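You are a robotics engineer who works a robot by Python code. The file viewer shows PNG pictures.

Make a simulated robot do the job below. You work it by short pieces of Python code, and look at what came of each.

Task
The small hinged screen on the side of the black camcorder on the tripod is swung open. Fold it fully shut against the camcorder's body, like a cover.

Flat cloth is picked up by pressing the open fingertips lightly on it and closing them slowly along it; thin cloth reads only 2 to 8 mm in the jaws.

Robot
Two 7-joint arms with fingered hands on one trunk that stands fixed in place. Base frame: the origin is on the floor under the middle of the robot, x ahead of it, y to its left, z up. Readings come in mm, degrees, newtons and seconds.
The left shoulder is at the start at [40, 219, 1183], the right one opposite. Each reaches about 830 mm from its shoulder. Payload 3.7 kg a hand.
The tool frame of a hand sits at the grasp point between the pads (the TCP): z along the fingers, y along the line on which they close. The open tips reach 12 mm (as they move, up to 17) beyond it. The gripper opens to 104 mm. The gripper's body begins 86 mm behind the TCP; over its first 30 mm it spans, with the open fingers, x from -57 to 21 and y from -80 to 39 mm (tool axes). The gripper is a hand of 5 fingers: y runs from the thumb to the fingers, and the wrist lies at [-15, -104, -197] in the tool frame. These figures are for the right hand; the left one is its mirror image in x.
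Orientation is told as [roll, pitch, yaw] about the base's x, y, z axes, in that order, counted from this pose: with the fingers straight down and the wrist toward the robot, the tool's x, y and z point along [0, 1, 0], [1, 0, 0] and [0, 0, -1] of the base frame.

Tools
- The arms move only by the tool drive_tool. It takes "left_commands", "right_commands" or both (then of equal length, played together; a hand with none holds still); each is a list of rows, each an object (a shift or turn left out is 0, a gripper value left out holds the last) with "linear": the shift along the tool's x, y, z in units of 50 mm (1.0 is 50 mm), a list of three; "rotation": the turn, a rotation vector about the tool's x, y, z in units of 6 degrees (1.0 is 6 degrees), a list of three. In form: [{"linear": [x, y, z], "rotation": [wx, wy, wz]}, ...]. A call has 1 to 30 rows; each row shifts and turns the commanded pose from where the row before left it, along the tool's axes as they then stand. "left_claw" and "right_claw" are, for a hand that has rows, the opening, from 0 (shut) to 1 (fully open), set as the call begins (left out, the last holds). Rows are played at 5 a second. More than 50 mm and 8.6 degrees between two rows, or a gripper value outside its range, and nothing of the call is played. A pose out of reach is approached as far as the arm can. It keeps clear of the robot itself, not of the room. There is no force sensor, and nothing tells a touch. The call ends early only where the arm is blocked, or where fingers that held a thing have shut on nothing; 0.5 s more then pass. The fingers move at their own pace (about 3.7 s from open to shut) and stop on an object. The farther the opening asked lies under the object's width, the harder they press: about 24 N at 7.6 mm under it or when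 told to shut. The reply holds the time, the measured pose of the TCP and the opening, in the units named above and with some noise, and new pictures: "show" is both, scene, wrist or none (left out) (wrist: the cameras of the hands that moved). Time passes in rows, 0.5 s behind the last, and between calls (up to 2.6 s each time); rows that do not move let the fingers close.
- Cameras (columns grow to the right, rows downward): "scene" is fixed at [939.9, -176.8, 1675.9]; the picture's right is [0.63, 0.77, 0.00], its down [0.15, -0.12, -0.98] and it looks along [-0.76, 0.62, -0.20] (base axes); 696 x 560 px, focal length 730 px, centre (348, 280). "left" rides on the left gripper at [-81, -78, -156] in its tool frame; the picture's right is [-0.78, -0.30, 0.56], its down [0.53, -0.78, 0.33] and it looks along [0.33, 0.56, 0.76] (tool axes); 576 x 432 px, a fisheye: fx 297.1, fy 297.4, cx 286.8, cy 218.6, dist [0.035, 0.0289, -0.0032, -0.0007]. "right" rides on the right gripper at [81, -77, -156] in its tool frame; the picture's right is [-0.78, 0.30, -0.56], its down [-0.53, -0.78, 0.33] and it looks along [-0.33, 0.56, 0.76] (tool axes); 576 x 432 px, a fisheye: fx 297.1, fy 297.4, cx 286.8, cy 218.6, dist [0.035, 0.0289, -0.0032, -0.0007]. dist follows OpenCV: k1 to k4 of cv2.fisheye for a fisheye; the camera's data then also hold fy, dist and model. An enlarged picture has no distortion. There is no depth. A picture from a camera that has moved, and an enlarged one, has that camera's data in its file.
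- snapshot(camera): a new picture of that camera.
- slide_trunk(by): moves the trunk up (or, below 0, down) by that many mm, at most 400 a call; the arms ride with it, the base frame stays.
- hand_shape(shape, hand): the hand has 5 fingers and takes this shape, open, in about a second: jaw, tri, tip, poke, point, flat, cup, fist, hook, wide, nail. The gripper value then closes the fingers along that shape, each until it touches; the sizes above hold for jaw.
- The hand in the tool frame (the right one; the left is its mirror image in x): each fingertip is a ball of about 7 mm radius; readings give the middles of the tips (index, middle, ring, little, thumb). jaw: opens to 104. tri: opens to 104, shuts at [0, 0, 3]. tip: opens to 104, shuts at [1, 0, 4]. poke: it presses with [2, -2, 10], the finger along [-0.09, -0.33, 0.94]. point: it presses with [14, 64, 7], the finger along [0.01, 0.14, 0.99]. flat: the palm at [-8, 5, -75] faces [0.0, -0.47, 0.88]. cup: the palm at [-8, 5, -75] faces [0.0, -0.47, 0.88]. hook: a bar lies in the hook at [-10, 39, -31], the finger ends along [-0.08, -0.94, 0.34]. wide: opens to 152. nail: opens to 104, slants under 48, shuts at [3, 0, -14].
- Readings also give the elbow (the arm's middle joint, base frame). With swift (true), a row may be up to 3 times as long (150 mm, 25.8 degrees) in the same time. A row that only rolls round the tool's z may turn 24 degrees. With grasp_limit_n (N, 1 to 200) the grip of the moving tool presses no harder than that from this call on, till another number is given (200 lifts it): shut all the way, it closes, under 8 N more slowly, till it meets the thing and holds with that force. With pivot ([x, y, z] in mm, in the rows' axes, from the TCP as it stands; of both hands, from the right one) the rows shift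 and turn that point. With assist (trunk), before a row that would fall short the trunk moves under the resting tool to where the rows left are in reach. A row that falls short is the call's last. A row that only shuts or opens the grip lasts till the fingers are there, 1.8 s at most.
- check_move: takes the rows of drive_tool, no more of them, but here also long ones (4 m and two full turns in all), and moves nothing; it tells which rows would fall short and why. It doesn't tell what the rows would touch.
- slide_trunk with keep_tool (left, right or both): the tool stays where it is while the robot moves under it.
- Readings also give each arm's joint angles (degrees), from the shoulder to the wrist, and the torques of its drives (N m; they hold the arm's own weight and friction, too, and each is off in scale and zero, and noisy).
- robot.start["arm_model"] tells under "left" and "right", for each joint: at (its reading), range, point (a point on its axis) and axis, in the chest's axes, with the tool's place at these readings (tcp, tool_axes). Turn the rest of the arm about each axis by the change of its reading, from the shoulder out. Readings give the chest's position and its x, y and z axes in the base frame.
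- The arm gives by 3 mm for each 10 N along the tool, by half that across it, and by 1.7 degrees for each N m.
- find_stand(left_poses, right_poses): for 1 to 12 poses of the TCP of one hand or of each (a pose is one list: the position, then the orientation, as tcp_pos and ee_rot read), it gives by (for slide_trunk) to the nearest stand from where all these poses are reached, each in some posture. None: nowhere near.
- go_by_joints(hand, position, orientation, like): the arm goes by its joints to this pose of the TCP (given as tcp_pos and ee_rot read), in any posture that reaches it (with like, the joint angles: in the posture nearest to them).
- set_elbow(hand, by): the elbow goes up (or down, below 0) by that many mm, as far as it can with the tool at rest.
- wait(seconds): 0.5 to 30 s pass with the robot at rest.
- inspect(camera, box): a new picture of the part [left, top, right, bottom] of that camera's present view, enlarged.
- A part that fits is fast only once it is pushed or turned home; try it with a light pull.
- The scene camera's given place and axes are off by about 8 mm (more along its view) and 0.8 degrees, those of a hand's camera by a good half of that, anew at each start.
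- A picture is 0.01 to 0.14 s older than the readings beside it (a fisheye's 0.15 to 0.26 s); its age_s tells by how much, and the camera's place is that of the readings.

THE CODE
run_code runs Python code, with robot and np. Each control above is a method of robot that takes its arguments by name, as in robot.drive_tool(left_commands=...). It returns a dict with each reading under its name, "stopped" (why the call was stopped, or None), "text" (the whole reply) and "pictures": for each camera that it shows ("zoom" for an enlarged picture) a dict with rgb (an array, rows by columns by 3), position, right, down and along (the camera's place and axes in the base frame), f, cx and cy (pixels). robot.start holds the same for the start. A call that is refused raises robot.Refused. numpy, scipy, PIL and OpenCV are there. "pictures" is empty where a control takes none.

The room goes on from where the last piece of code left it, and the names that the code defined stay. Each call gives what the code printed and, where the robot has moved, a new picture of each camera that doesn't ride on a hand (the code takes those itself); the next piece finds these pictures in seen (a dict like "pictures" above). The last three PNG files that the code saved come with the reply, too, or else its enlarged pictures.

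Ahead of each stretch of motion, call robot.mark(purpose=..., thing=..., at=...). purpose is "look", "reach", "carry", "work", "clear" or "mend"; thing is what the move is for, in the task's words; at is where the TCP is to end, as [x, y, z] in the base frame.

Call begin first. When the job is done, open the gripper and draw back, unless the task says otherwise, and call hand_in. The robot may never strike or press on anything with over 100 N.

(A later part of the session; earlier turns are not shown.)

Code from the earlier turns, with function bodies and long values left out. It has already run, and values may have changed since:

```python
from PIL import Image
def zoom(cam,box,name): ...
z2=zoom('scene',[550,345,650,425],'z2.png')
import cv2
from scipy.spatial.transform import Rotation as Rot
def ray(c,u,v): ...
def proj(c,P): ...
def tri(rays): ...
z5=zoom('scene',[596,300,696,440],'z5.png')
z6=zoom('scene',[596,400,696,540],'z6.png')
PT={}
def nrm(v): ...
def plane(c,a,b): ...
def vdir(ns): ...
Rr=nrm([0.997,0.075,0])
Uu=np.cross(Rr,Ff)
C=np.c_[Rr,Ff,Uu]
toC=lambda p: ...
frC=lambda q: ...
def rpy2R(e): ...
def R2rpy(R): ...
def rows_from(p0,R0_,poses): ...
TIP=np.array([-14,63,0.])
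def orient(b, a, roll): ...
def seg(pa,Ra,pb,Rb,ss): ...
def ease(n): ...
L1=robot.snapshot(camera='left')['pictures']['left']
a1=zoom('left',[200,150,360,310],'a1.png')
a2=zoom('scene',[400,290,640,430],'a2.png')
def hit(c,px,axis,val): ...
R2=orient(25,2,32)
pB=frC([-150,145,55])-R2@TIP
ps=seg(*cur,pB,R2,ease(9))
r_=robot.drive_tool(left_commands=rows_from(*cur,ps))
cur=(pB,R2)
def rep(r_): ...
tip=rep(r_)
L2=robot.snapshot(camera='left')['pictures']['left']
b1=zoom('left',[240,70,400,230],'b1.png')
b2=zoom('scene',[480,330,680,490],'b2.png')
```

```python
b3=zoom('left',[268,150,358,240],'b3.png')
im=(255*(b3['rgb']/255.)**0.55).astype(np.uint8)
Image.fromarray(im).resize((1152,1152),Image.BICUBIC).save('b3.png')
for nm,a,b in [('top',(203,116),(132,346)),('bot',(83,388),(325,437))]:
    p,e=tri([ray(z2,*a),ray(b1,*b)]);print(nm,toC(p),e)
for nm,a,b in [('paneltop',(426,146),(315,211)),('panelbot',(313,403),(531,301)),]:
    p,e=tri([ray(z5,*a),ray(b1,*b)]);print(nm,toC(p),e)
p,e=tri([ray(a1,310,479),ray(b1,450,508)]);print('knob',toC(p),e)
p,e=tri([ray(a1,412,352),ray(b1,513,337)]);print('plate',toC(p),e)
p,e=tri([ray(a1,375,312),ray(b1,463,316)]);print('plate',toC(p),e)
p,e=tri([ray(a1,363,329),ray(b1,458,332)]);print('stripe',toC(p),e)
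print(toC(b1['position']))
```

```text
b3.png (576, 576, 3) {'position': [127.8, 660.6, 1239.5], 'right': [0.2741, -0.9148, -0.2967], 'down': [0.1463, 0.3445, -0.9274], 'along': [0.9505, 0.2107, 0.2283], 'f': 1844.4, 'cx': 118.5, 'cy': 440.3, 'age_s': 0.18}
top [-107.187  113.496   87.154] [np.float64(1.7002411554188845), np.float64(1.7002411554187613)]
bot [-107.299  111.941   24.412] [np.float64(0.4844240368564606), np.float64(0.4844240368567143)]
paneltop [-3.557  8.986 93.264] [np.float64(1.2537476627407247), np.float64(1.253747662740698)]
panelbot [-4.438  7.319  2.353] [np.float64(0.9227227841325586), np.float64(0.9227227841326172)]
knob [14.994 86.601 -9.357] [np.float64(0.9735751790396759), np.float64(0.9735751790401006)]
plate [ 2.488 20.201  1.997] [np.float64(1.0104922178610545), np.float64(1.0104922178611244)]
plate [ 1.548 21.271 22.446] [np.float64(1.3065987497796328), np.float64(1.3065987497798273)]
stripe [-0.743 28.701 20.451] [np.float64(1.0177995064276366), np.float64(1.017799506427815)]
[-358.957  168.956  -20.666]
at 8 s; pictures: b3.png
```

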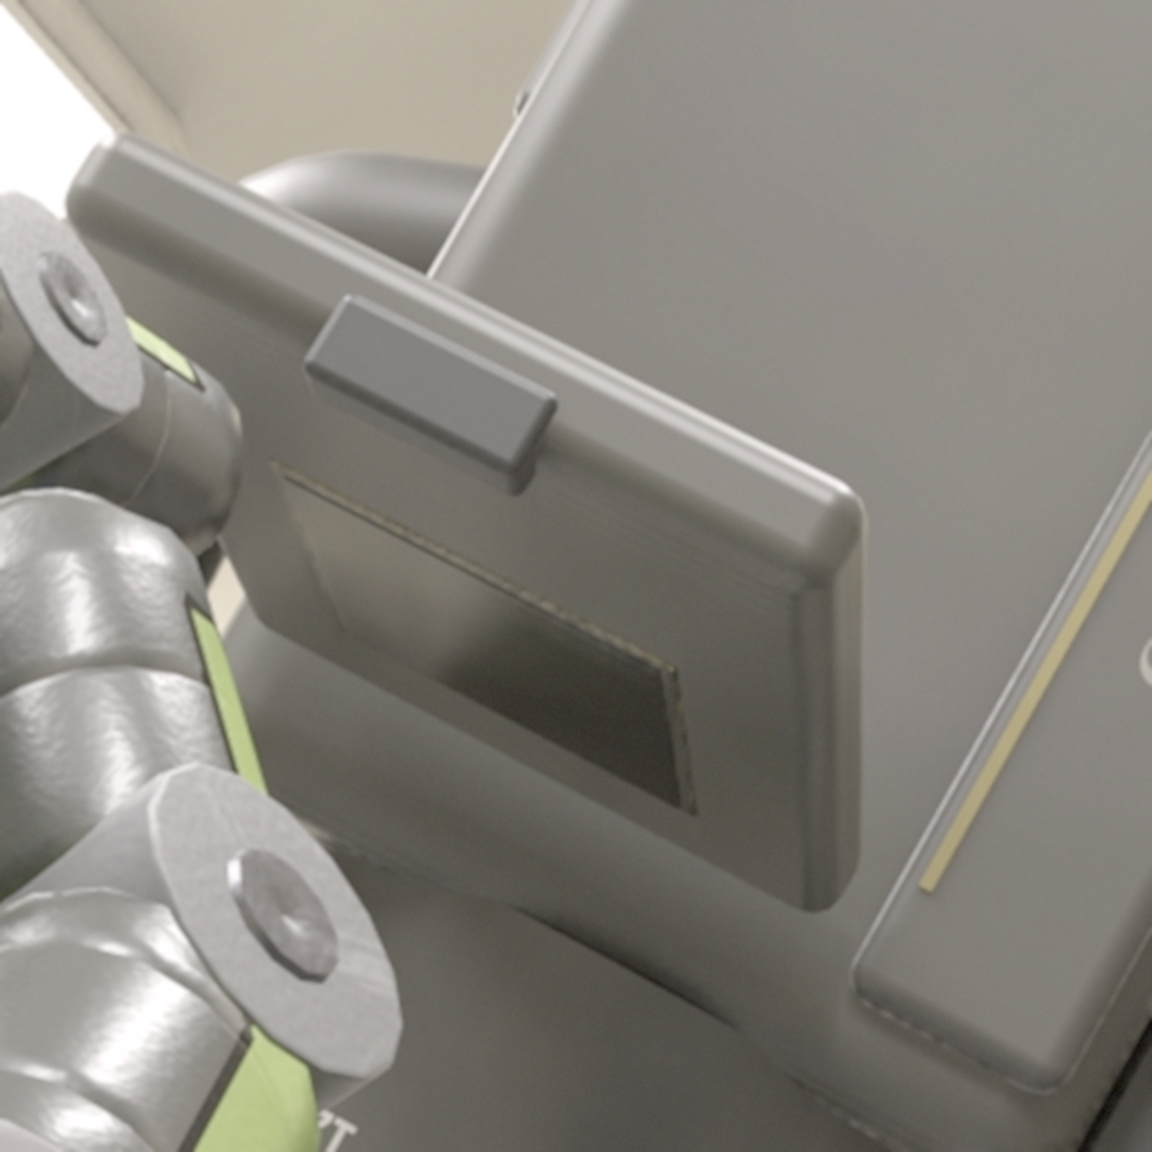

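```python
for nm,px in [('out back',(864,505)),('out front',(822,592)),('hinge front',(820,912)),('hinge back',(860,860))]:
    print(nm,[hit(b3,np.array(px)/2,2,u) for u in (24.4,)])
for nm,px in [('lip',(350,296)),('lip',(556,400)),('lip',(305,362)),('lip',(512,472)),('top front',(66,210)),('top back',(120,134))]:
    print(nm,hit(b3,np.array(px)/2,0,-108))
for nm,px in [('stripe',(927,890)),('plate',(855,975)),('plate',(1055,1075))]:
    print(nm,hit(b3,np.array(px)/2,0,0))
for nm,px in [('lipbase',(515,494)),('pl',(272,462)),('pl',(676,668)),('pl',(695,812)),('pl',(345,632)),('hinge top',(262,622))]:
    print(nm,[hit(b3,np.array(px)/2,1,f) for f in (122,125,128)])
n=plane(b3,(864/2,520/2),(860/2,860/2));print(nrm(np.cross(n,Uu))@C)
n2=plane(z2,(139,367),(362,435));print(nrm(np.cross(n,n2))@C)
n=plane(b1,(458,332),(343,539));print('stripe dir',nrm(np.cross(n,Rr))@C)
```

```text
out back [array([-100.594,  111.406,   24.4  ])]
out front [array([-97.18, 117.69,  24.4 ])]
hinge front [array([ -6.594, 127.356,  24.4  ])]
hinge back [array([ -0.45 , 120.279,  24.4  ])]
lip [-108.     116.851   63.137]
lip [-108.     116.578   45.948]
lip [-108.     122.628   63.485]
lip [-108.     122.602   46.013]
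top front [-108.     121.022   85.466]
top back [-108.     114.145   84.923]
stripe [  0.    119.633  17.389]
plate [  0.    130.289  19.221]
plate [  0.    129.294  -1.975]
lipbase [array([-97.497, 122.   ,  47.746]), array([-114.201,  125.   ,   43.375]), array([-130.906,  128.   ,   39.004])]
pl [array([-55.293, 122.   ,  79.032]), array([-74.694, 125.   ,  72.663]), array([-94.095, 128.   ,  66.293])]
pl [array([-61.685, 122.   ,  37.748]), array([-80.678, 125.   ,  34.016]), array([-99.67 , 128.   ,  30.284])]
pl [array([ 15.415, 122.   ,  43.501]), array([ -8.504, 125.   ,  39.402]), array([-32.422, 128.   ,  35.302])]
pl [array([ 25.859, 122.   ,  88.495]), array([  1.274, 125.   ,  81.521]), array([-23.312, 128.   ,  74.546])]
hinge top [array([ 56.522, 122.   , 106.575]), array([ 29.977, 125.   ,  98.446]), array([  3.432, 128.   ,  90.316])]
[ 0.996  0.089 -0.   ]
[-0.997 -0.078 -0.006]
stripe dir [ 0.     1.    -0.024]
at 8 s; pictures: none, as the robot has not moved
```

```python
H=np.array([-3,123.]);RHO=79;D=12;UU=55
def arc(th,rho=RHO,d=D):
    t=np.radians(th);q=H+rho*np.array([-np.sin(t),-np.cos(t)])+d*np.array([-np.cos(t),np.sin(t)])
    return np.array([q[0],q[1],UU])
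A=np.array([-150,145,55.]);E=arc(86);Cp=np.array([-81,147,55.])
pts=[(1-s)**3*A+3*(1-s)**2*s*np.array([-100,147,55.])+3*(1-s)*s*s*Cp+s**3*E for s in np.linspace(0,1,40)]+[arc(t) for t in np.linspace(85,14,72)]
pts=np.array(pts);sl=np.r_[0,np.cumsum(np.linalg.norm(np.diff(pts,axis=0),axis=1))]
n=22;v=np.minimum(1,np.minimum(np.arange(1,n+1)/2.5,np.arange(n,0,-1)/4));s=np.cumsum(v)/v.sum()*sl[-1]
W=np.c_[[np.interp(s,sl,pts[:,i]) for i in range(3)]].T
print(np.round(W[:,:2],0).tolist())
ps=[(frC(w)-R2@TIP,R2) for w in W]
rows=rows_from(*cur,ps)
ck=robot.check_move(left_commands=rows)['text'];print(ck)
if ck.startswith('every'):
    robot.mark(purpose='work',thing='hinged screen of the camcorder',at=ps[-1][0].tolist())
    r_=robot.drive_tool(left_commands=rows);cur=ps[-1];tip=rep(r_);rC=r_
    L3=robot.snapshot(camera='left')['pictures']['left'];Image.fromarray(L3['rgb']).save('l3.png')
    c1=zoom('left',[220,110,380,270],'c1.png')
    c2=zoom('scene',[550,330,670,430],'c2.png')
    print(proj(c1,tip),proj(c2,tip))
```

```text
[[-146.0, 145.0], [-139.0, 145.0], [-130.0, 146.0], [-121.0, 146.0], [-112.0, 146.0], [-103.0, 145.0], [-94.0, 144.0], [-86.0, 140.0], [-83.0, 132.0], [-83.0, 123.0], [-82.0, 114.0], [-81.0, 106.0], [-79.0, 97.0], [-75.0, 89.0], [-71.0, 81.0], [-66.0, 73.0], [-60.0, 67.0], [-53.0, 61.0], [-46.0, 55.0], [-40.0, 52.0], [-36.0, 50.0], [-34.0, 49.0]]
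every row is in reach
left fingertips at the last pose, as now bent (base frame): [[455.0, 642.0, 1375.0], [383.0, 669.0, 1324.0], [380.0, 685.0, 1320.0], [379.0, 698.0, 1318.0], [419.0, 640.0, 1355.0]]
stopped None tcp [ 437.5  648.7 1315.5] err(C) [ 0.586 -2.431  0.63 ] tipC [-33.883  47.463  54.411] cmd tipC [-33.755  49.25   55.   ]
left_fingertips [[-14.1, 61.5, 0.0], [8.9, -6.8, -56.7], [25.1, -9.8, -62.6], [36.4, -10.3, -65.3], [-17.8, 31.6, -27.0]]
left_joint angles [52.7, 51.1, 51.2, 72.4, 78.0, -78.4, -34.8]
left_joint torques [7.4, 12.84, -0.63, 4.3, 0.49, 0.6, -0.07]
left_elbow [194.9, 475.6, 1080.2]
c1.png (576, 576, 3) {'position': [252.9, 596.8, 1304.7], 'right': [0.2768, -0.9124, -0.3016], 'down': [0.1495, 0.3509, -0.9244], 'along': [0.9492, 0.2107, 0.2336], 'f': 1002.5, 'cx': 238.1, 'cy': 394.2, 'age_s': 0.169}
c2.png (560, 696, 3) {'position': [939.9, -176.8, 1675.9], 'right': [0.6323, 0.7747, 0.0], 'down': [0.1516, -0.1237, -0.9807], 'along': [-0.7598, 0.62, -0.1957], 'f': 4088.6, 'cx': -1119.2, 'cy': -280.0, 'age_s': 0.026}
[[206.644 304.681]] [[315.305 243.073]]
at 13 s; pictures: scene, l3.png, c1.png, c2.png
```

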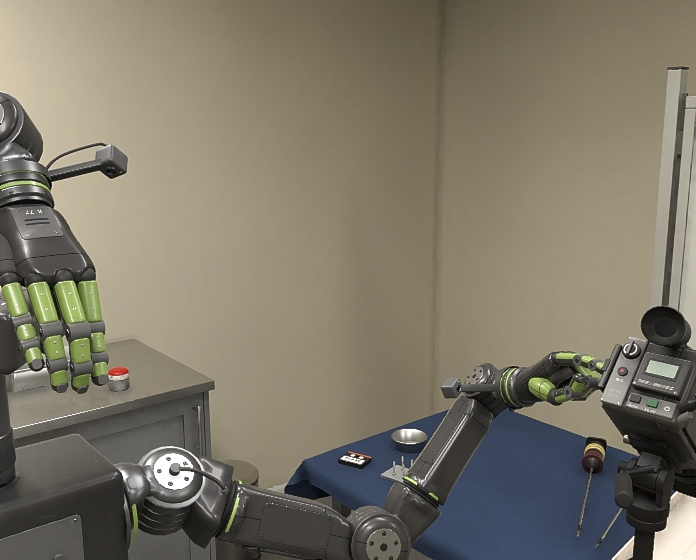

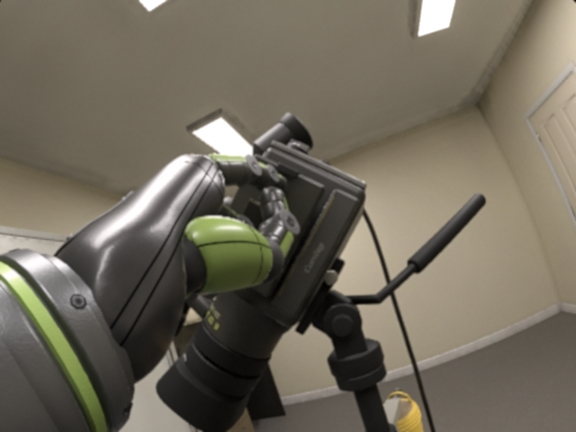

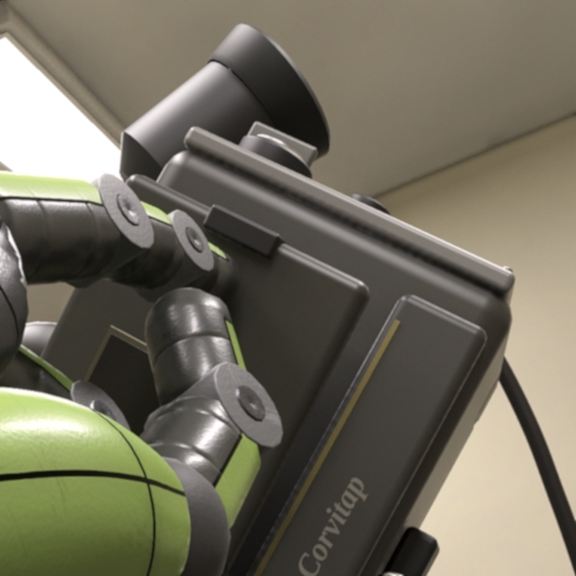

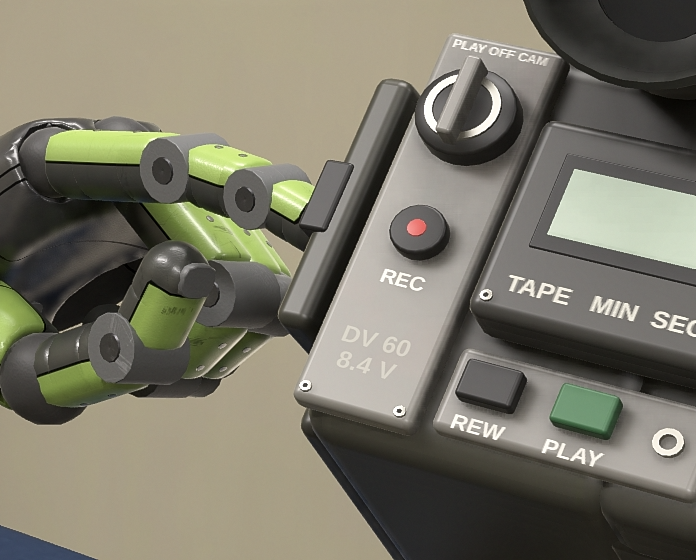

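```python
for nm,a,b in [('bot outer',(281,322),(366,289)),('top outer',(384,80),(131,178)),('lip top',(330,160),(208,221)),('lip bot',(299,226),(270,253)),('paneltop',(447,34),(193,127)),('panelbot',(294,398),(513,274))]:
    p,e=tri([ray(c2,*a),ray(c1,*b)]);print(nm,toC(p),np.round(e,1))
for nm,a,b,c in [('stripe',(363,329),(458,332),(398,321)),('plate',(375,312),(463,316),(406,294)),('plate',(412,352),(513,337),(486,333))]:
    p,e=tri([ray(a1,*a),ray(b1,*b),ray(c1,*c)]);print(nm,toC(p),np.round(e,1))
for px in [(281,320),(308,332),(384,80),(412,86)]:print(px,hit(c2,px,1,25))
print('body corner',hit(c2,(302,430),1,10),hit(c2,(302,430),2,0),hit(c2,(395,558),2,0),hit(c2,(395,558),2,-3))
REF=robot.inspect(camera='scene',box=[580,330,696,425])['pictures']['zoom']
def shift():
    z=robot.inspect(camera='scene',box=[580,330,696,425])['pictures']['zoom']
    g0=cv2.cvtColor(REF['rgb'],cv2.COLOR_RGB2GRAY);g1=cv2.cvtColor(z['rgb'],cv2.COLOR_RGB2GRAY)
    P=proj(REF,np.array([PT[k] for k in ('s2','s3','s4','ring')])).astype(np.float32)
    P[:,1]-=15
    Q,_,_=cv2.calcOpticalFlowPyrLK(g0,g1,P.reshape(-1,1,2),None,winSize=(61,61))
    print('camcorder shift mm',np.round((Q.reshape(-1,2)-P)*860/z['f'],2).tolist());return z
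z=shift();Image.fromarray(z['rgb']).save('ref.png');print(proj(REF,np.array([PT[k] for k in ('s2','s3','s4','ring')])))
```

```text
bot outer [-24.122  26.706  26.913] [0.9 0.9]
top outer [-25.054  28.862  89.825] [0.3 0.3]
lip top [-28.95   29.547  66.914] [0.8 0.8]
lip bot [-29.848  29.806  49.848] [0.6 0.6]
paneltop [-3.908  5.262 93.165] [0.1 0.1]
panelbot [-2.951  3.08   2.599] [1.1 1.1]
stripe [-2.72  27.596 20.677] [0.9 2.3 2.6]
plate [-0.557 20.287 22.66 ] [1.  2.5 2.5]
plate [ 0.862 19.287  2.083] [1.  1.9 2.1]
(281, 320) [-22.995  25.     25.829]
(308, 332) [-16.183  25.     24.728]
(384, 80) [-22.912  25.     87.85 ]
(412, 86) [-16.299  25.     87.857]
body corner [-1.497 10.    -2.587] [-5.186 17.618  0.   ] [-6.664 86.178  0.   ] [-2.37  76.597 -3.   ]
camcorder shift mm [[0.0, 0.0], [-0.0, -0.0], [-0.0, 0.0], [-0.0, -0.0]]
[[234.239 449.32 ]
 [325.707 327.73 ]
 [564.705 388.298]
 [516.293 483.231]]
at 13 s; pictures: ref.png
```

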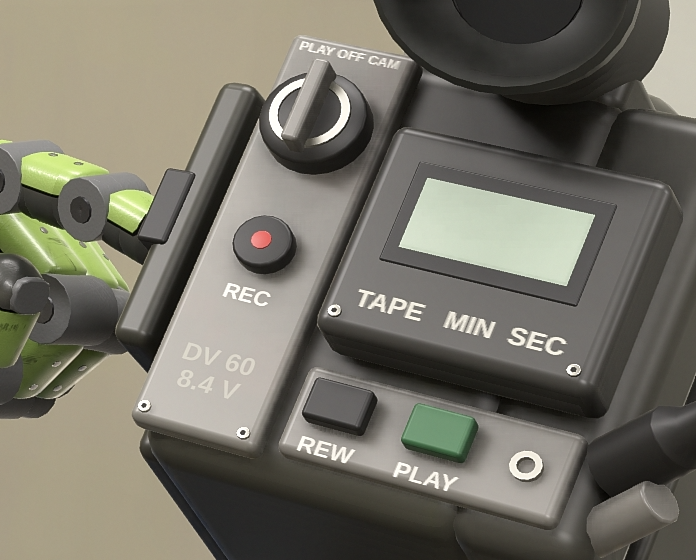

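```python
def go_tip(tc,n,purpose='work',R=None):
    global cur,r_
    R=cur[1] if R is None else R
    p=frC(tc)-R@TIP
    robot.mark(purpose=purpose,thing='hinged screen of the camcorder',at=p.tolist())
    r_=robot.drive_tool(left_commands=rows_from(*cur,seg(*cur,p,R,ease(n))));cur=(p,R)
    return rep(r_)
tip=go_tip([-19,47,55],5)
d2=shift();Image.fromarray(d2['rgb']).save('d2.png')
d1=zoom('left',[230,110,390,270],'d1.png')
Image.fromarray((255*(d1['rgb']/255.)**0.6).astype(np.uint8)).resize((1152,1152),Image.BICUBIC).save('d1.png')
```

```text
stopped None tcp [ 448.   648.5 1317.4] err(C) [-3.714 -2.17   1.423] tipC [-23.749  45.409  55.266] cmd tipC [-19.  47.  55.]
left_fingertips [[-14.1, 61.5, 0.0], [8.9, -6.8, -56.7], [25.1, -9.8, -62.6], [36.4, -10.3, -65.3], [-17.8, 31.6, -27.0]]
left_joint angles [54.3, 50.7, 49.1, 70.6, 77.9, -76.7, -36.2]
left_joint torques [7.32, 9.84, -1.03, 4.1, 0.28, 0.67, -0.07]
left_elbow [201.4, 473.2, 1083.8]
camcorder shift mm [[0.03999999910593033, -0.07999999821186066], [0.05000000074505806, -0.05000000074505806], [0.05999999865889549, -0.05999999865889549], [0.03999999910593033, -0.07000000029802322]]
d1.png (576, 576, 3) {'position': [265.4, 597.0, 1303.5], 'right': [0.2794, -0.9118, -0.3009], 'down': [0.1543, 0.3519, -0.9232], 'along': [0.9476, 0.2116, 0.2391], 'f': 999.4, 'cx': 200.7, 'cy': 394.5, 'age_s': 0.175}
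at 14 s; pictures: scene, d2.png, d1.png
```

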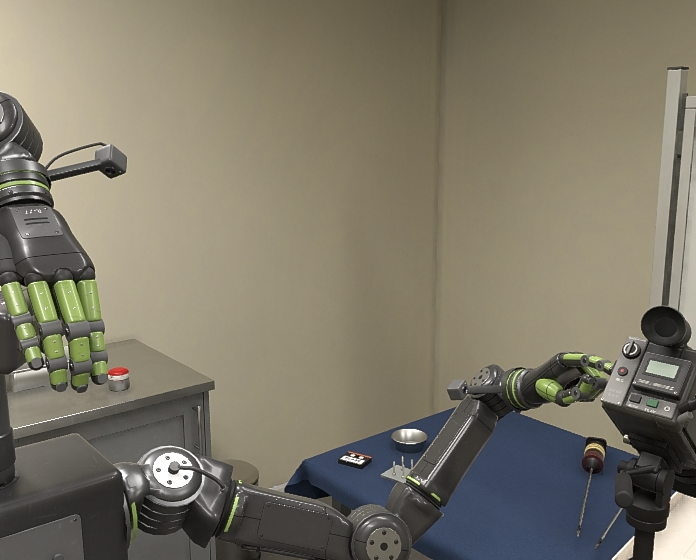

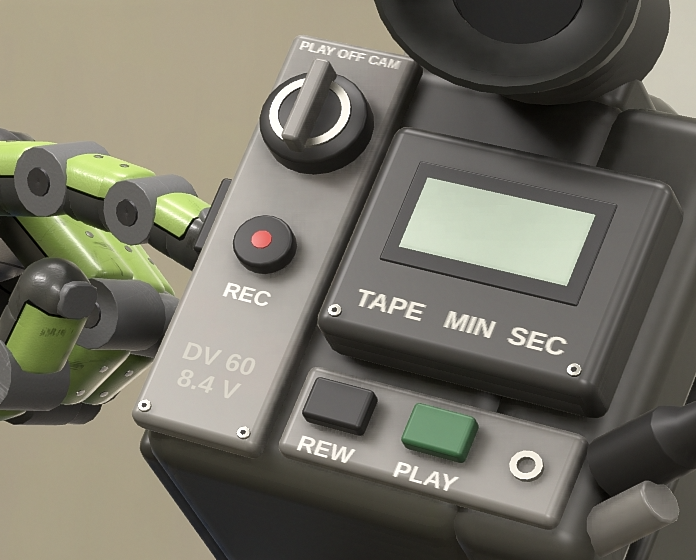

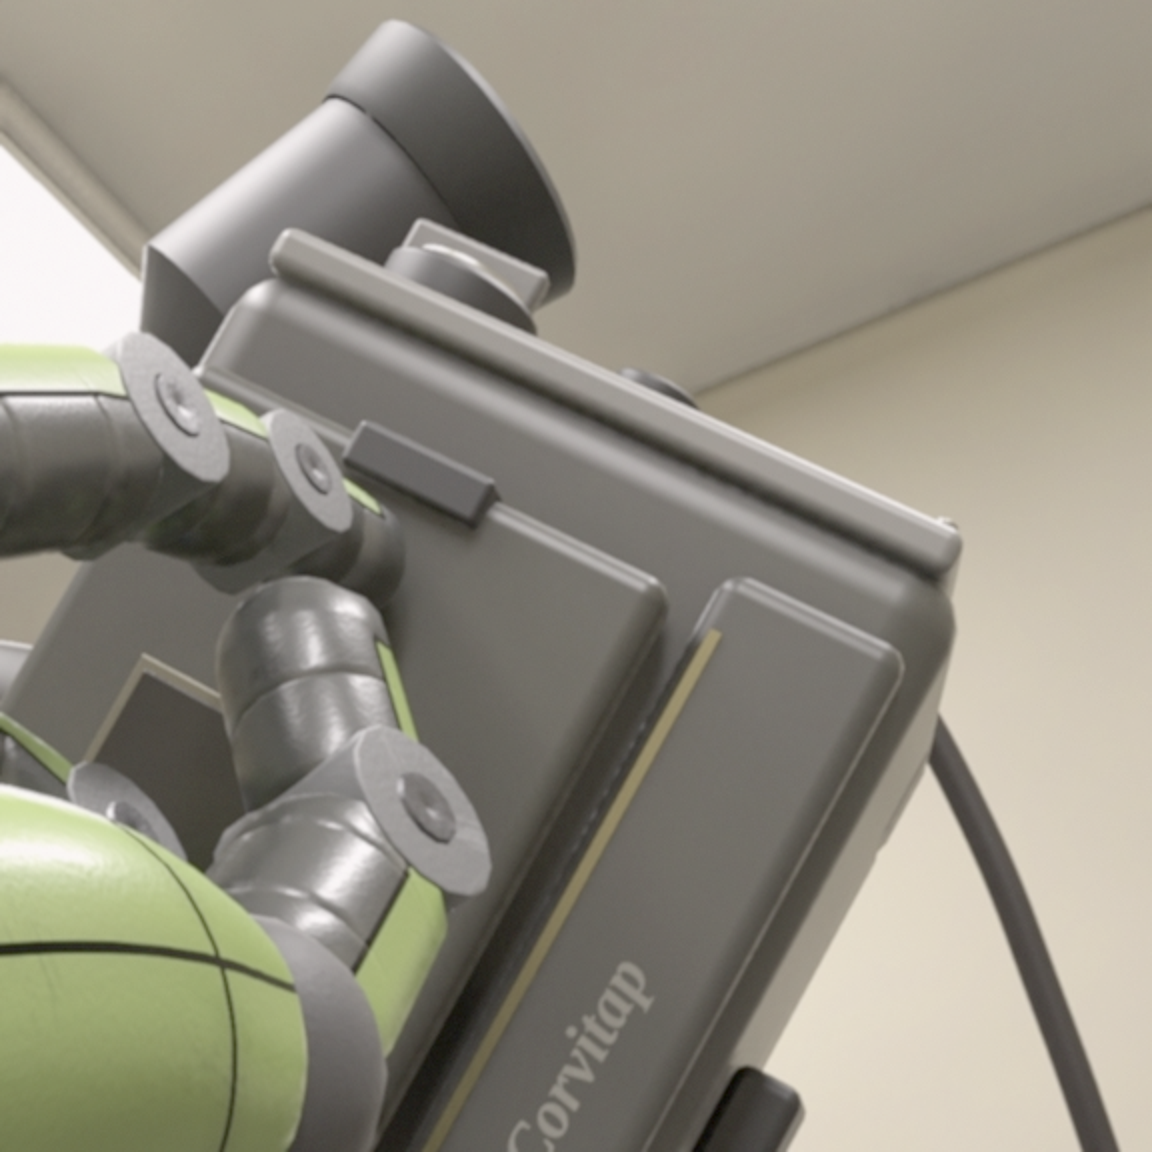

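```python
rD=r_
M=robot.start['arm_model']['left']
def fk(q):
    P=np.array(M['point'],float);A=np.array(M['axis'],float);t=np.array(M['tcp'],float);T=np.array(M['tool_axes'],float).T
    for i in range(7):
        R=Rot.from_rotvec(A[i]*np.radians(q[i]-M['at'][i])).as_matrix()
        for j in range(i+1,7):P[j]=P[i]+R@(P[j]-P[i]);A[j]=R@A[j]
        t=P[i]+R@(t-P[i]);T=R@T
    return P,A,t,T
def force(ra,rb):
    P,A,t,T=fk(rb['left_joint angles']);tp=t+T@TIP
    J=np.cross(A,(tp-P)/1000);dt=np.array(rb['left_joint torques'])-np.array(ra['left_joint torques'])
    F=np.linalg.lstsq(J,dt,rcond=None)[0];return F@C,dt-J@F
print(force(rC,rD))
for nm,a,b in [('lip top',(221,180),(344/2,456/2)),('lip bot',(194,243),(474/2,525/2))]:
    p,e=tri([ray(d2,*a),ray(d1,*b)]);print(nm,toC(p),np.round(e,1))
e1=zoom('left',[290,170,360,240],'e1.png')
acc=np.mean([robot.inspect(camera='left',box=[290,170,360,240])['pictures']['zoom']['rgb'] for _ in range(2)],axis=0)
Image.fromarray((255*np.clip(acc/130.,0,1)**0.7).astype(np.uint8)).resize((1152,1152),Image.BICUBIC).save('e1.png')
e2=zoom('left',[225,175,365,315],'e2.png')
Image.fromarray((255*np.clip(e2['rgb']/130.,0,1)**0.7).astype(np.uint8)).resize((1152,1152),Image.BICUBIC).save('e2.png')
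```

```text
(array([ 5.036, -1.926,  0.266]), array([ 0.308, -1.405,  1.243,  0.181, -0.018,  0.156,  0.015]))
lip top [-17.03   29.776  66.275] [1.7 1.7]
lip bot [-16.469  29.36   49.73 ] [2.5 2.5]
e1.png (576, 576, 3) {'position': [265.4, 597.0, 1303.5], 'right': [0.2794, -0.9118, -0.3009], 'down': [0.1543, 0.3519, -0.9232], 'along': [0.9476, 0.2116, 0.2391], 'f': 2148.7, 'cx': 4.6, 'cy': 389.1, 'age_s': 0.175}
e2.png (576, 576, 3) {'position': [265.4, 597.0, 1303.5], 'right': [0.2794, -0.9118, -0.3009], 'down': [0.1543, 0.3519, -0.9232], 'along': [0.9476, 0.2116, 0.2391], 'f': 1163.6, 'cx': 252.9, 'cy': 176.6, 'age_s': 0.175}
at 14 s; pictures: e1.png, e2.png
```

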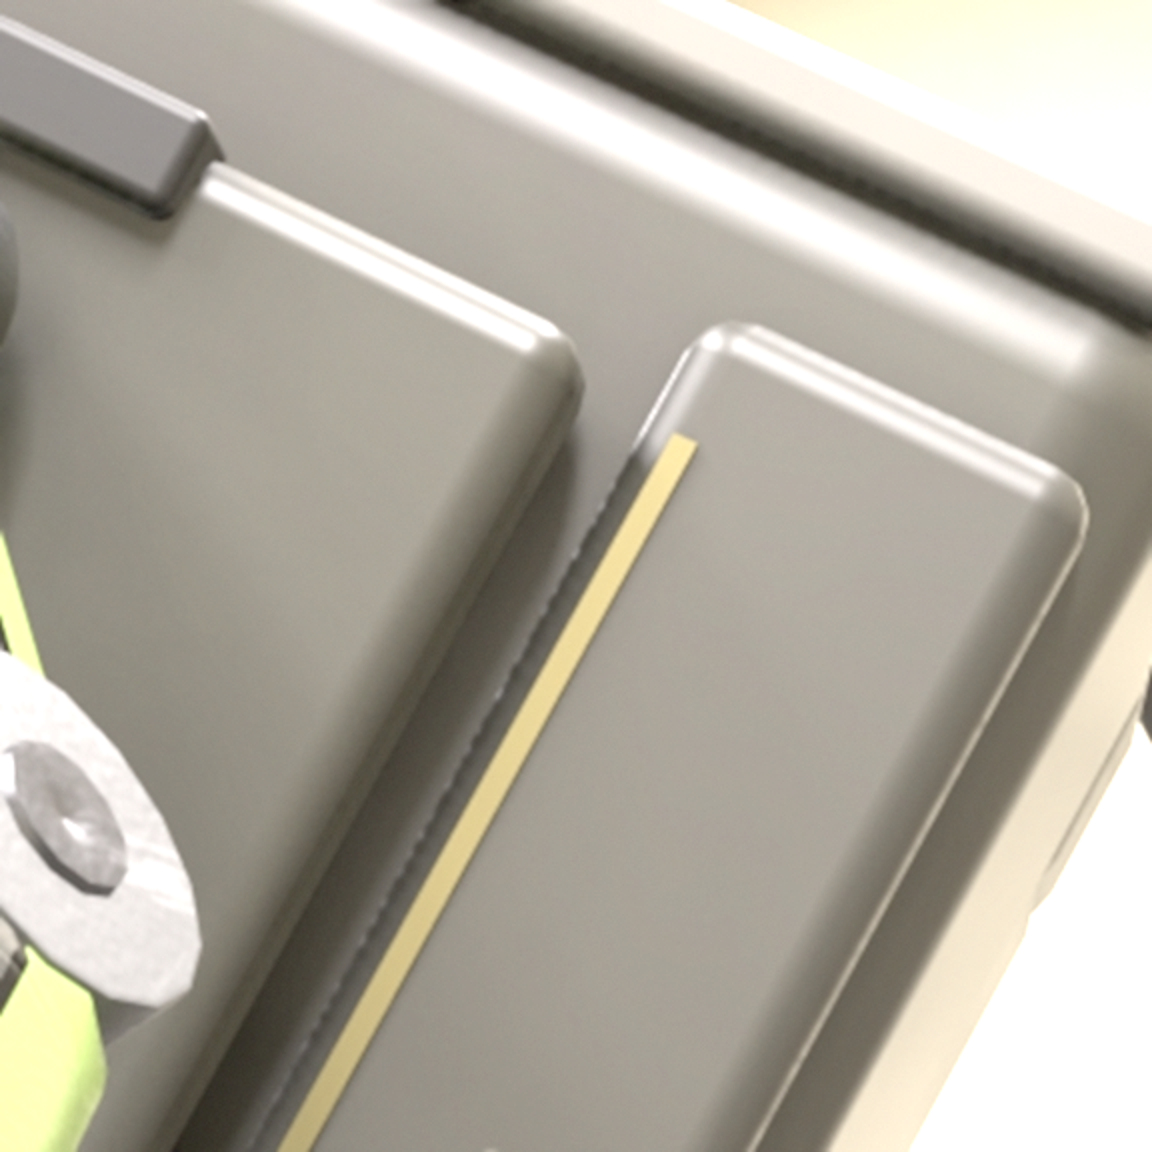

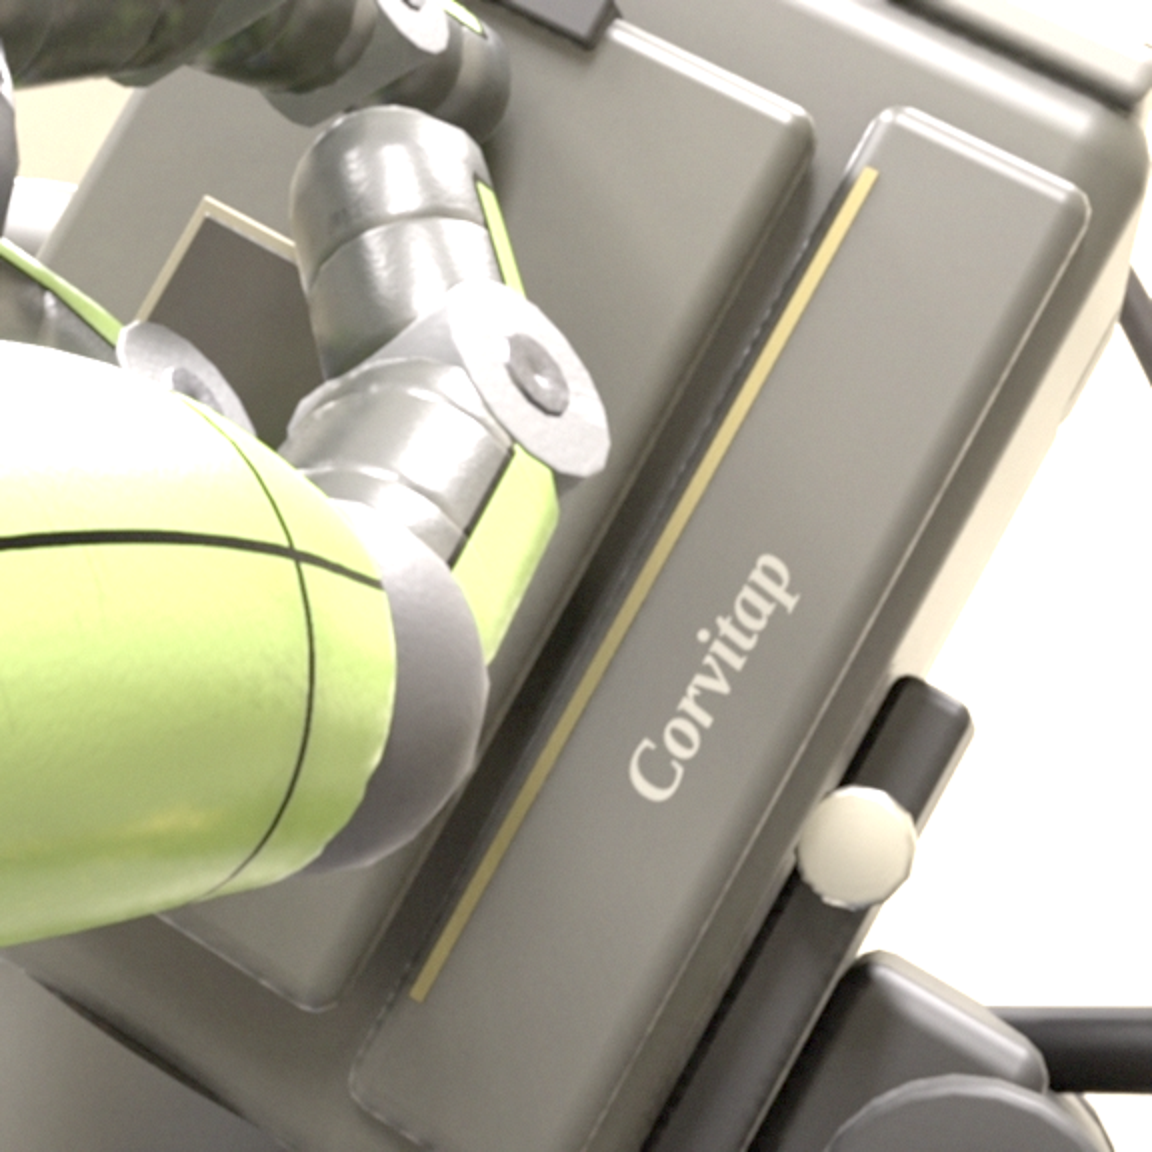

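```python
def rect(c,r0=-2,fr=(10,135),ur=(10,40),k=10):
    fs=np.arange(fr[0],fr[1],1/k);us=np.arange(ur[1],ur[0],-1/(3*k))
    Fg,Ug=np.meshgrid(fs,us);P=frC(np.c_[np.full(Fg.size,r0),Fg.ravel(),Ug.ravel()])
    uv=proj(c,P).astype(np.float32)
    return cv2.remap(c['rgb'],uv[:,0].reshape(Fg.shape),uv[:,1].reshape(Fg.shape),cv2.INTER_CUBIC),fs,us
im,fs,us=rect(e2)
Image.fromarray((255*np.clip(im/110.,0,1)**0.7).astype(np.uint8)).save('rect.png')
im2,_,_=rect(c1)
Image.fromarray((255*np.clip(im2/110.,0,1)**0.7).astype(np.uint8)).save('rect2.png')
print(toC(e2['position']))
```

```text
[-226.516   71.314  -20.403]
at 14 s; pictures: rect.png, rect2.png
```

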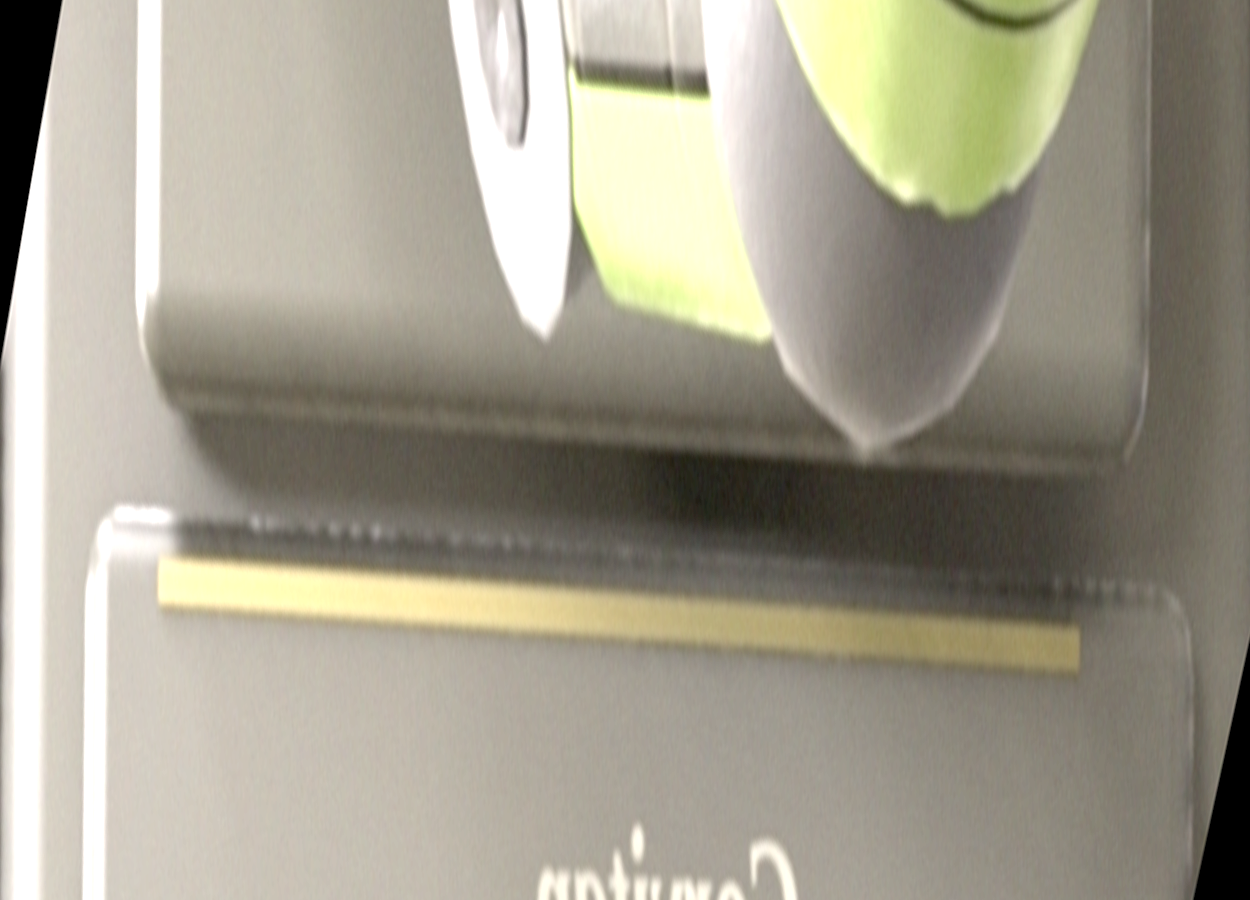

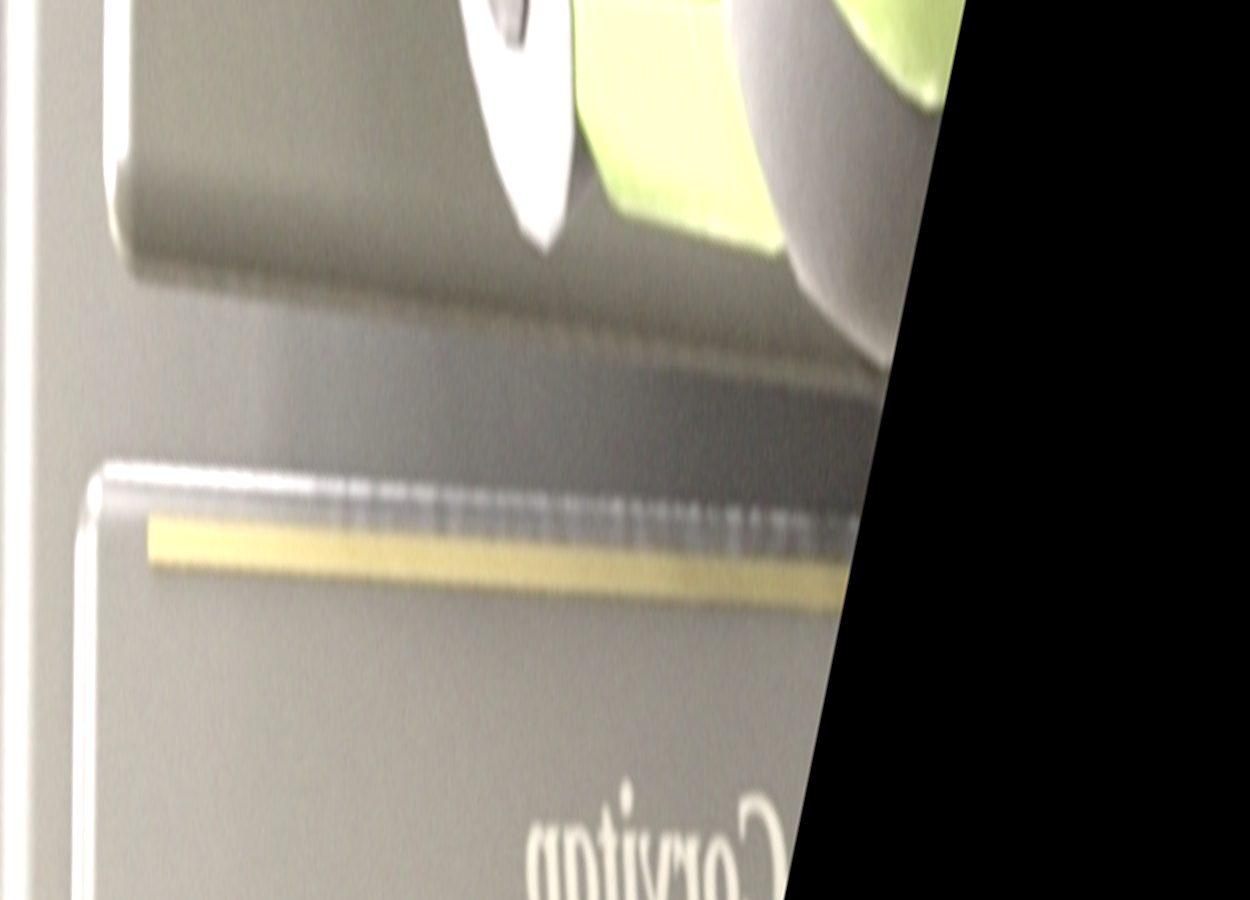

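```python
tip=go_tip([-150,50,55],8,purpose='clear')
f2=shift();Image.fromarray(f2['rgb']).save('f2.png')
f1=zoom('left',[230,130,380,280],'f1.png')
Image.fromarray((255*(f1['rgb']/255.)**0.6).astype(np.uint8)).resize((1152,1152),Image.BICUBIC).save('f1.png')
```

```text
stopped None tcp [ 320.3  639.8 1313.3] err(C) [-0.707 -1.807 -1.09 ] tipC [-150.72    48.868   54.209] cmd tipC [-150.   50.   55.]
left_fingertips [[-13.1, 62.9, 0.0], [8.9, -6.8, -56.7], [25.1, -9.8, -62.6], [36.4, -10.3, -65.3], [-17.8, 31.6, -27.0]]
left_joint angles [44.9, 53.9, 69.1, 84.5, 80.4, -93.0, -25.3]
left_joint torques [4.71, 15.43, -1.29, 3.08, 0.47, 0.64, -0.01]
left_elbow [165.9, 486.3, 1066.4]
camcorder shift mm [[0.05000000074505806, -0.10000000149011612], [0.07999999821186066, -0.07999999821186066], [0.07999999821186066, -0.07999999821186066], [0.03999999910593033, -0.09000000357627869]]
f1.png (576, 576, 3) {'position': [135.0, 588.2, 1302.3], 'right': [0.2787, -0.9121, -0.3006], 'down': [0.1483, 0.3501, -0.9249], 'along': [0.9489, 0.2131, 0.2328], 'f': 1085.2, 'cx': 215.3, 'cy': 342.1, 'age_s': 0.184}
at 16 s; pictures: scene, f2.png, f1.png
```

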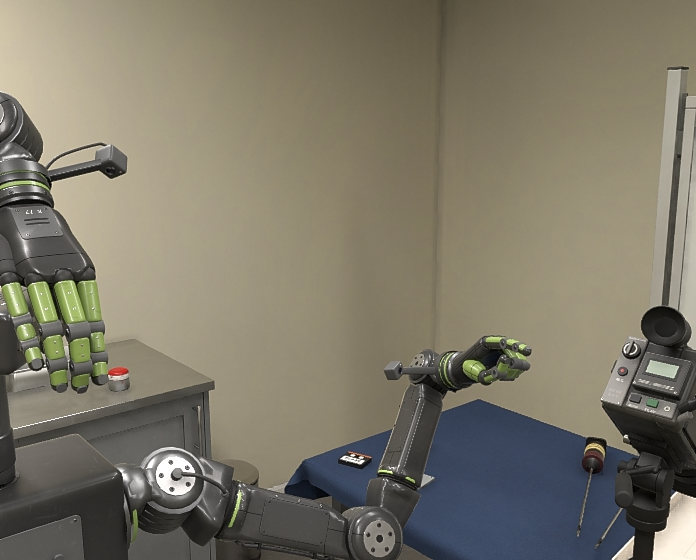

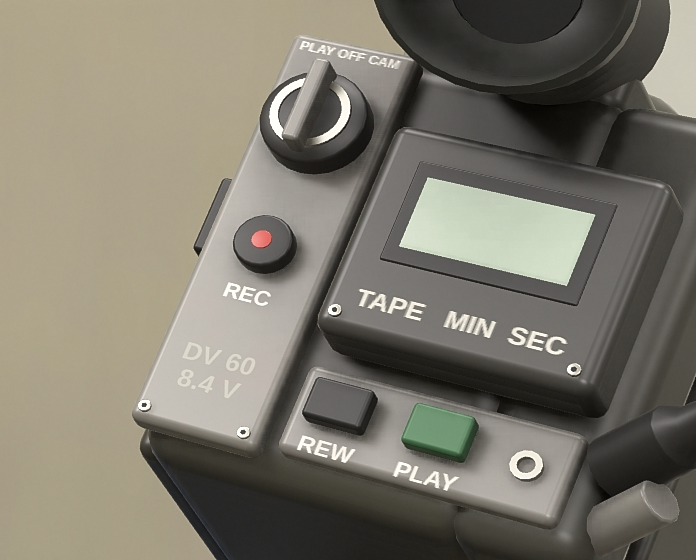

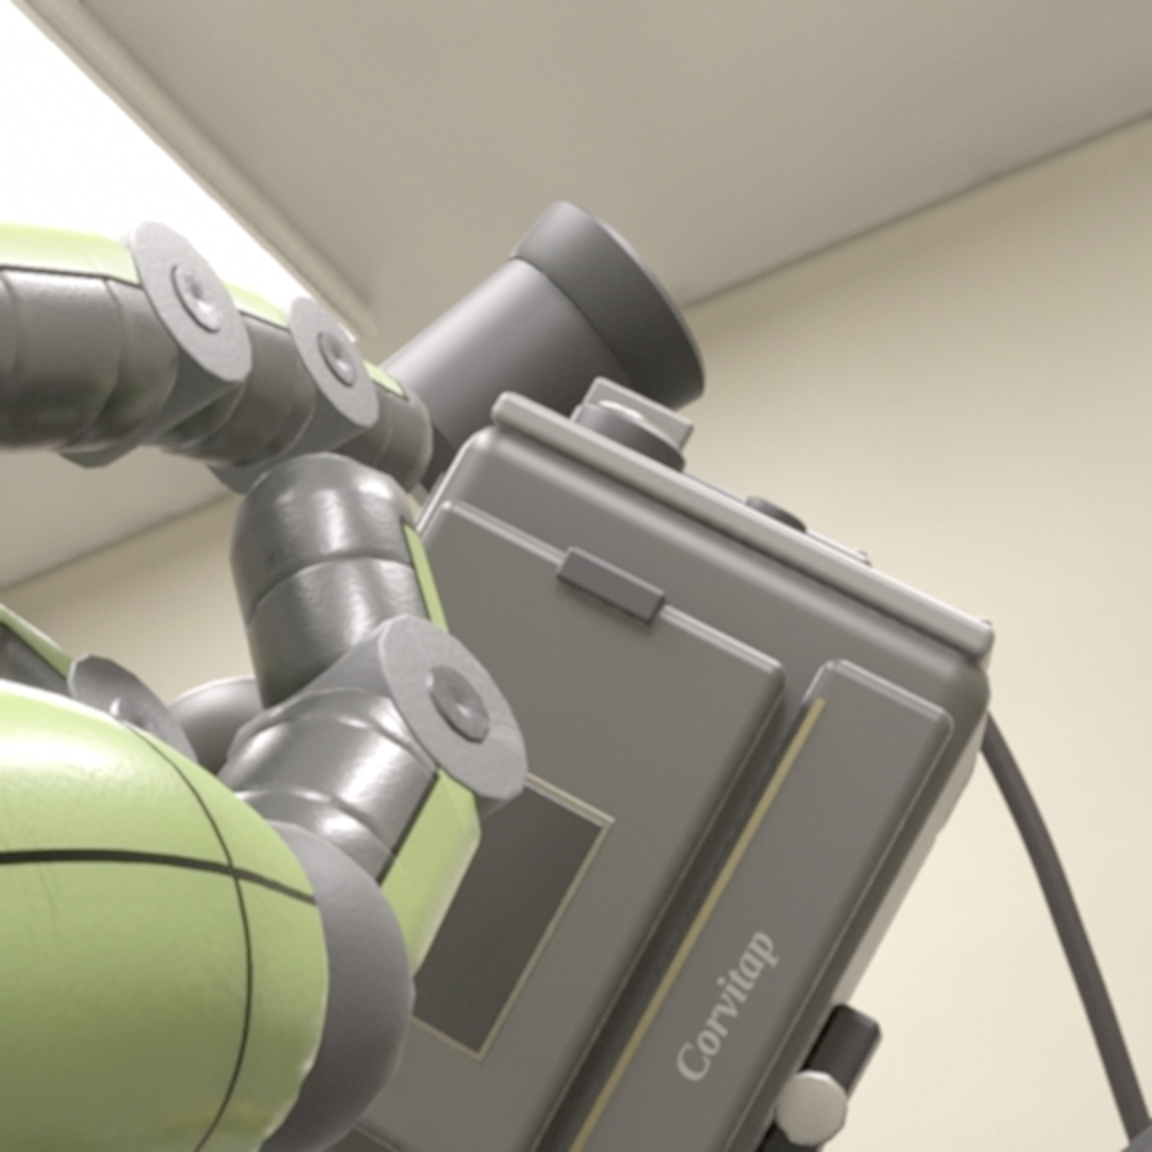

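Request:
hand_in()

```text
Handed in.
```

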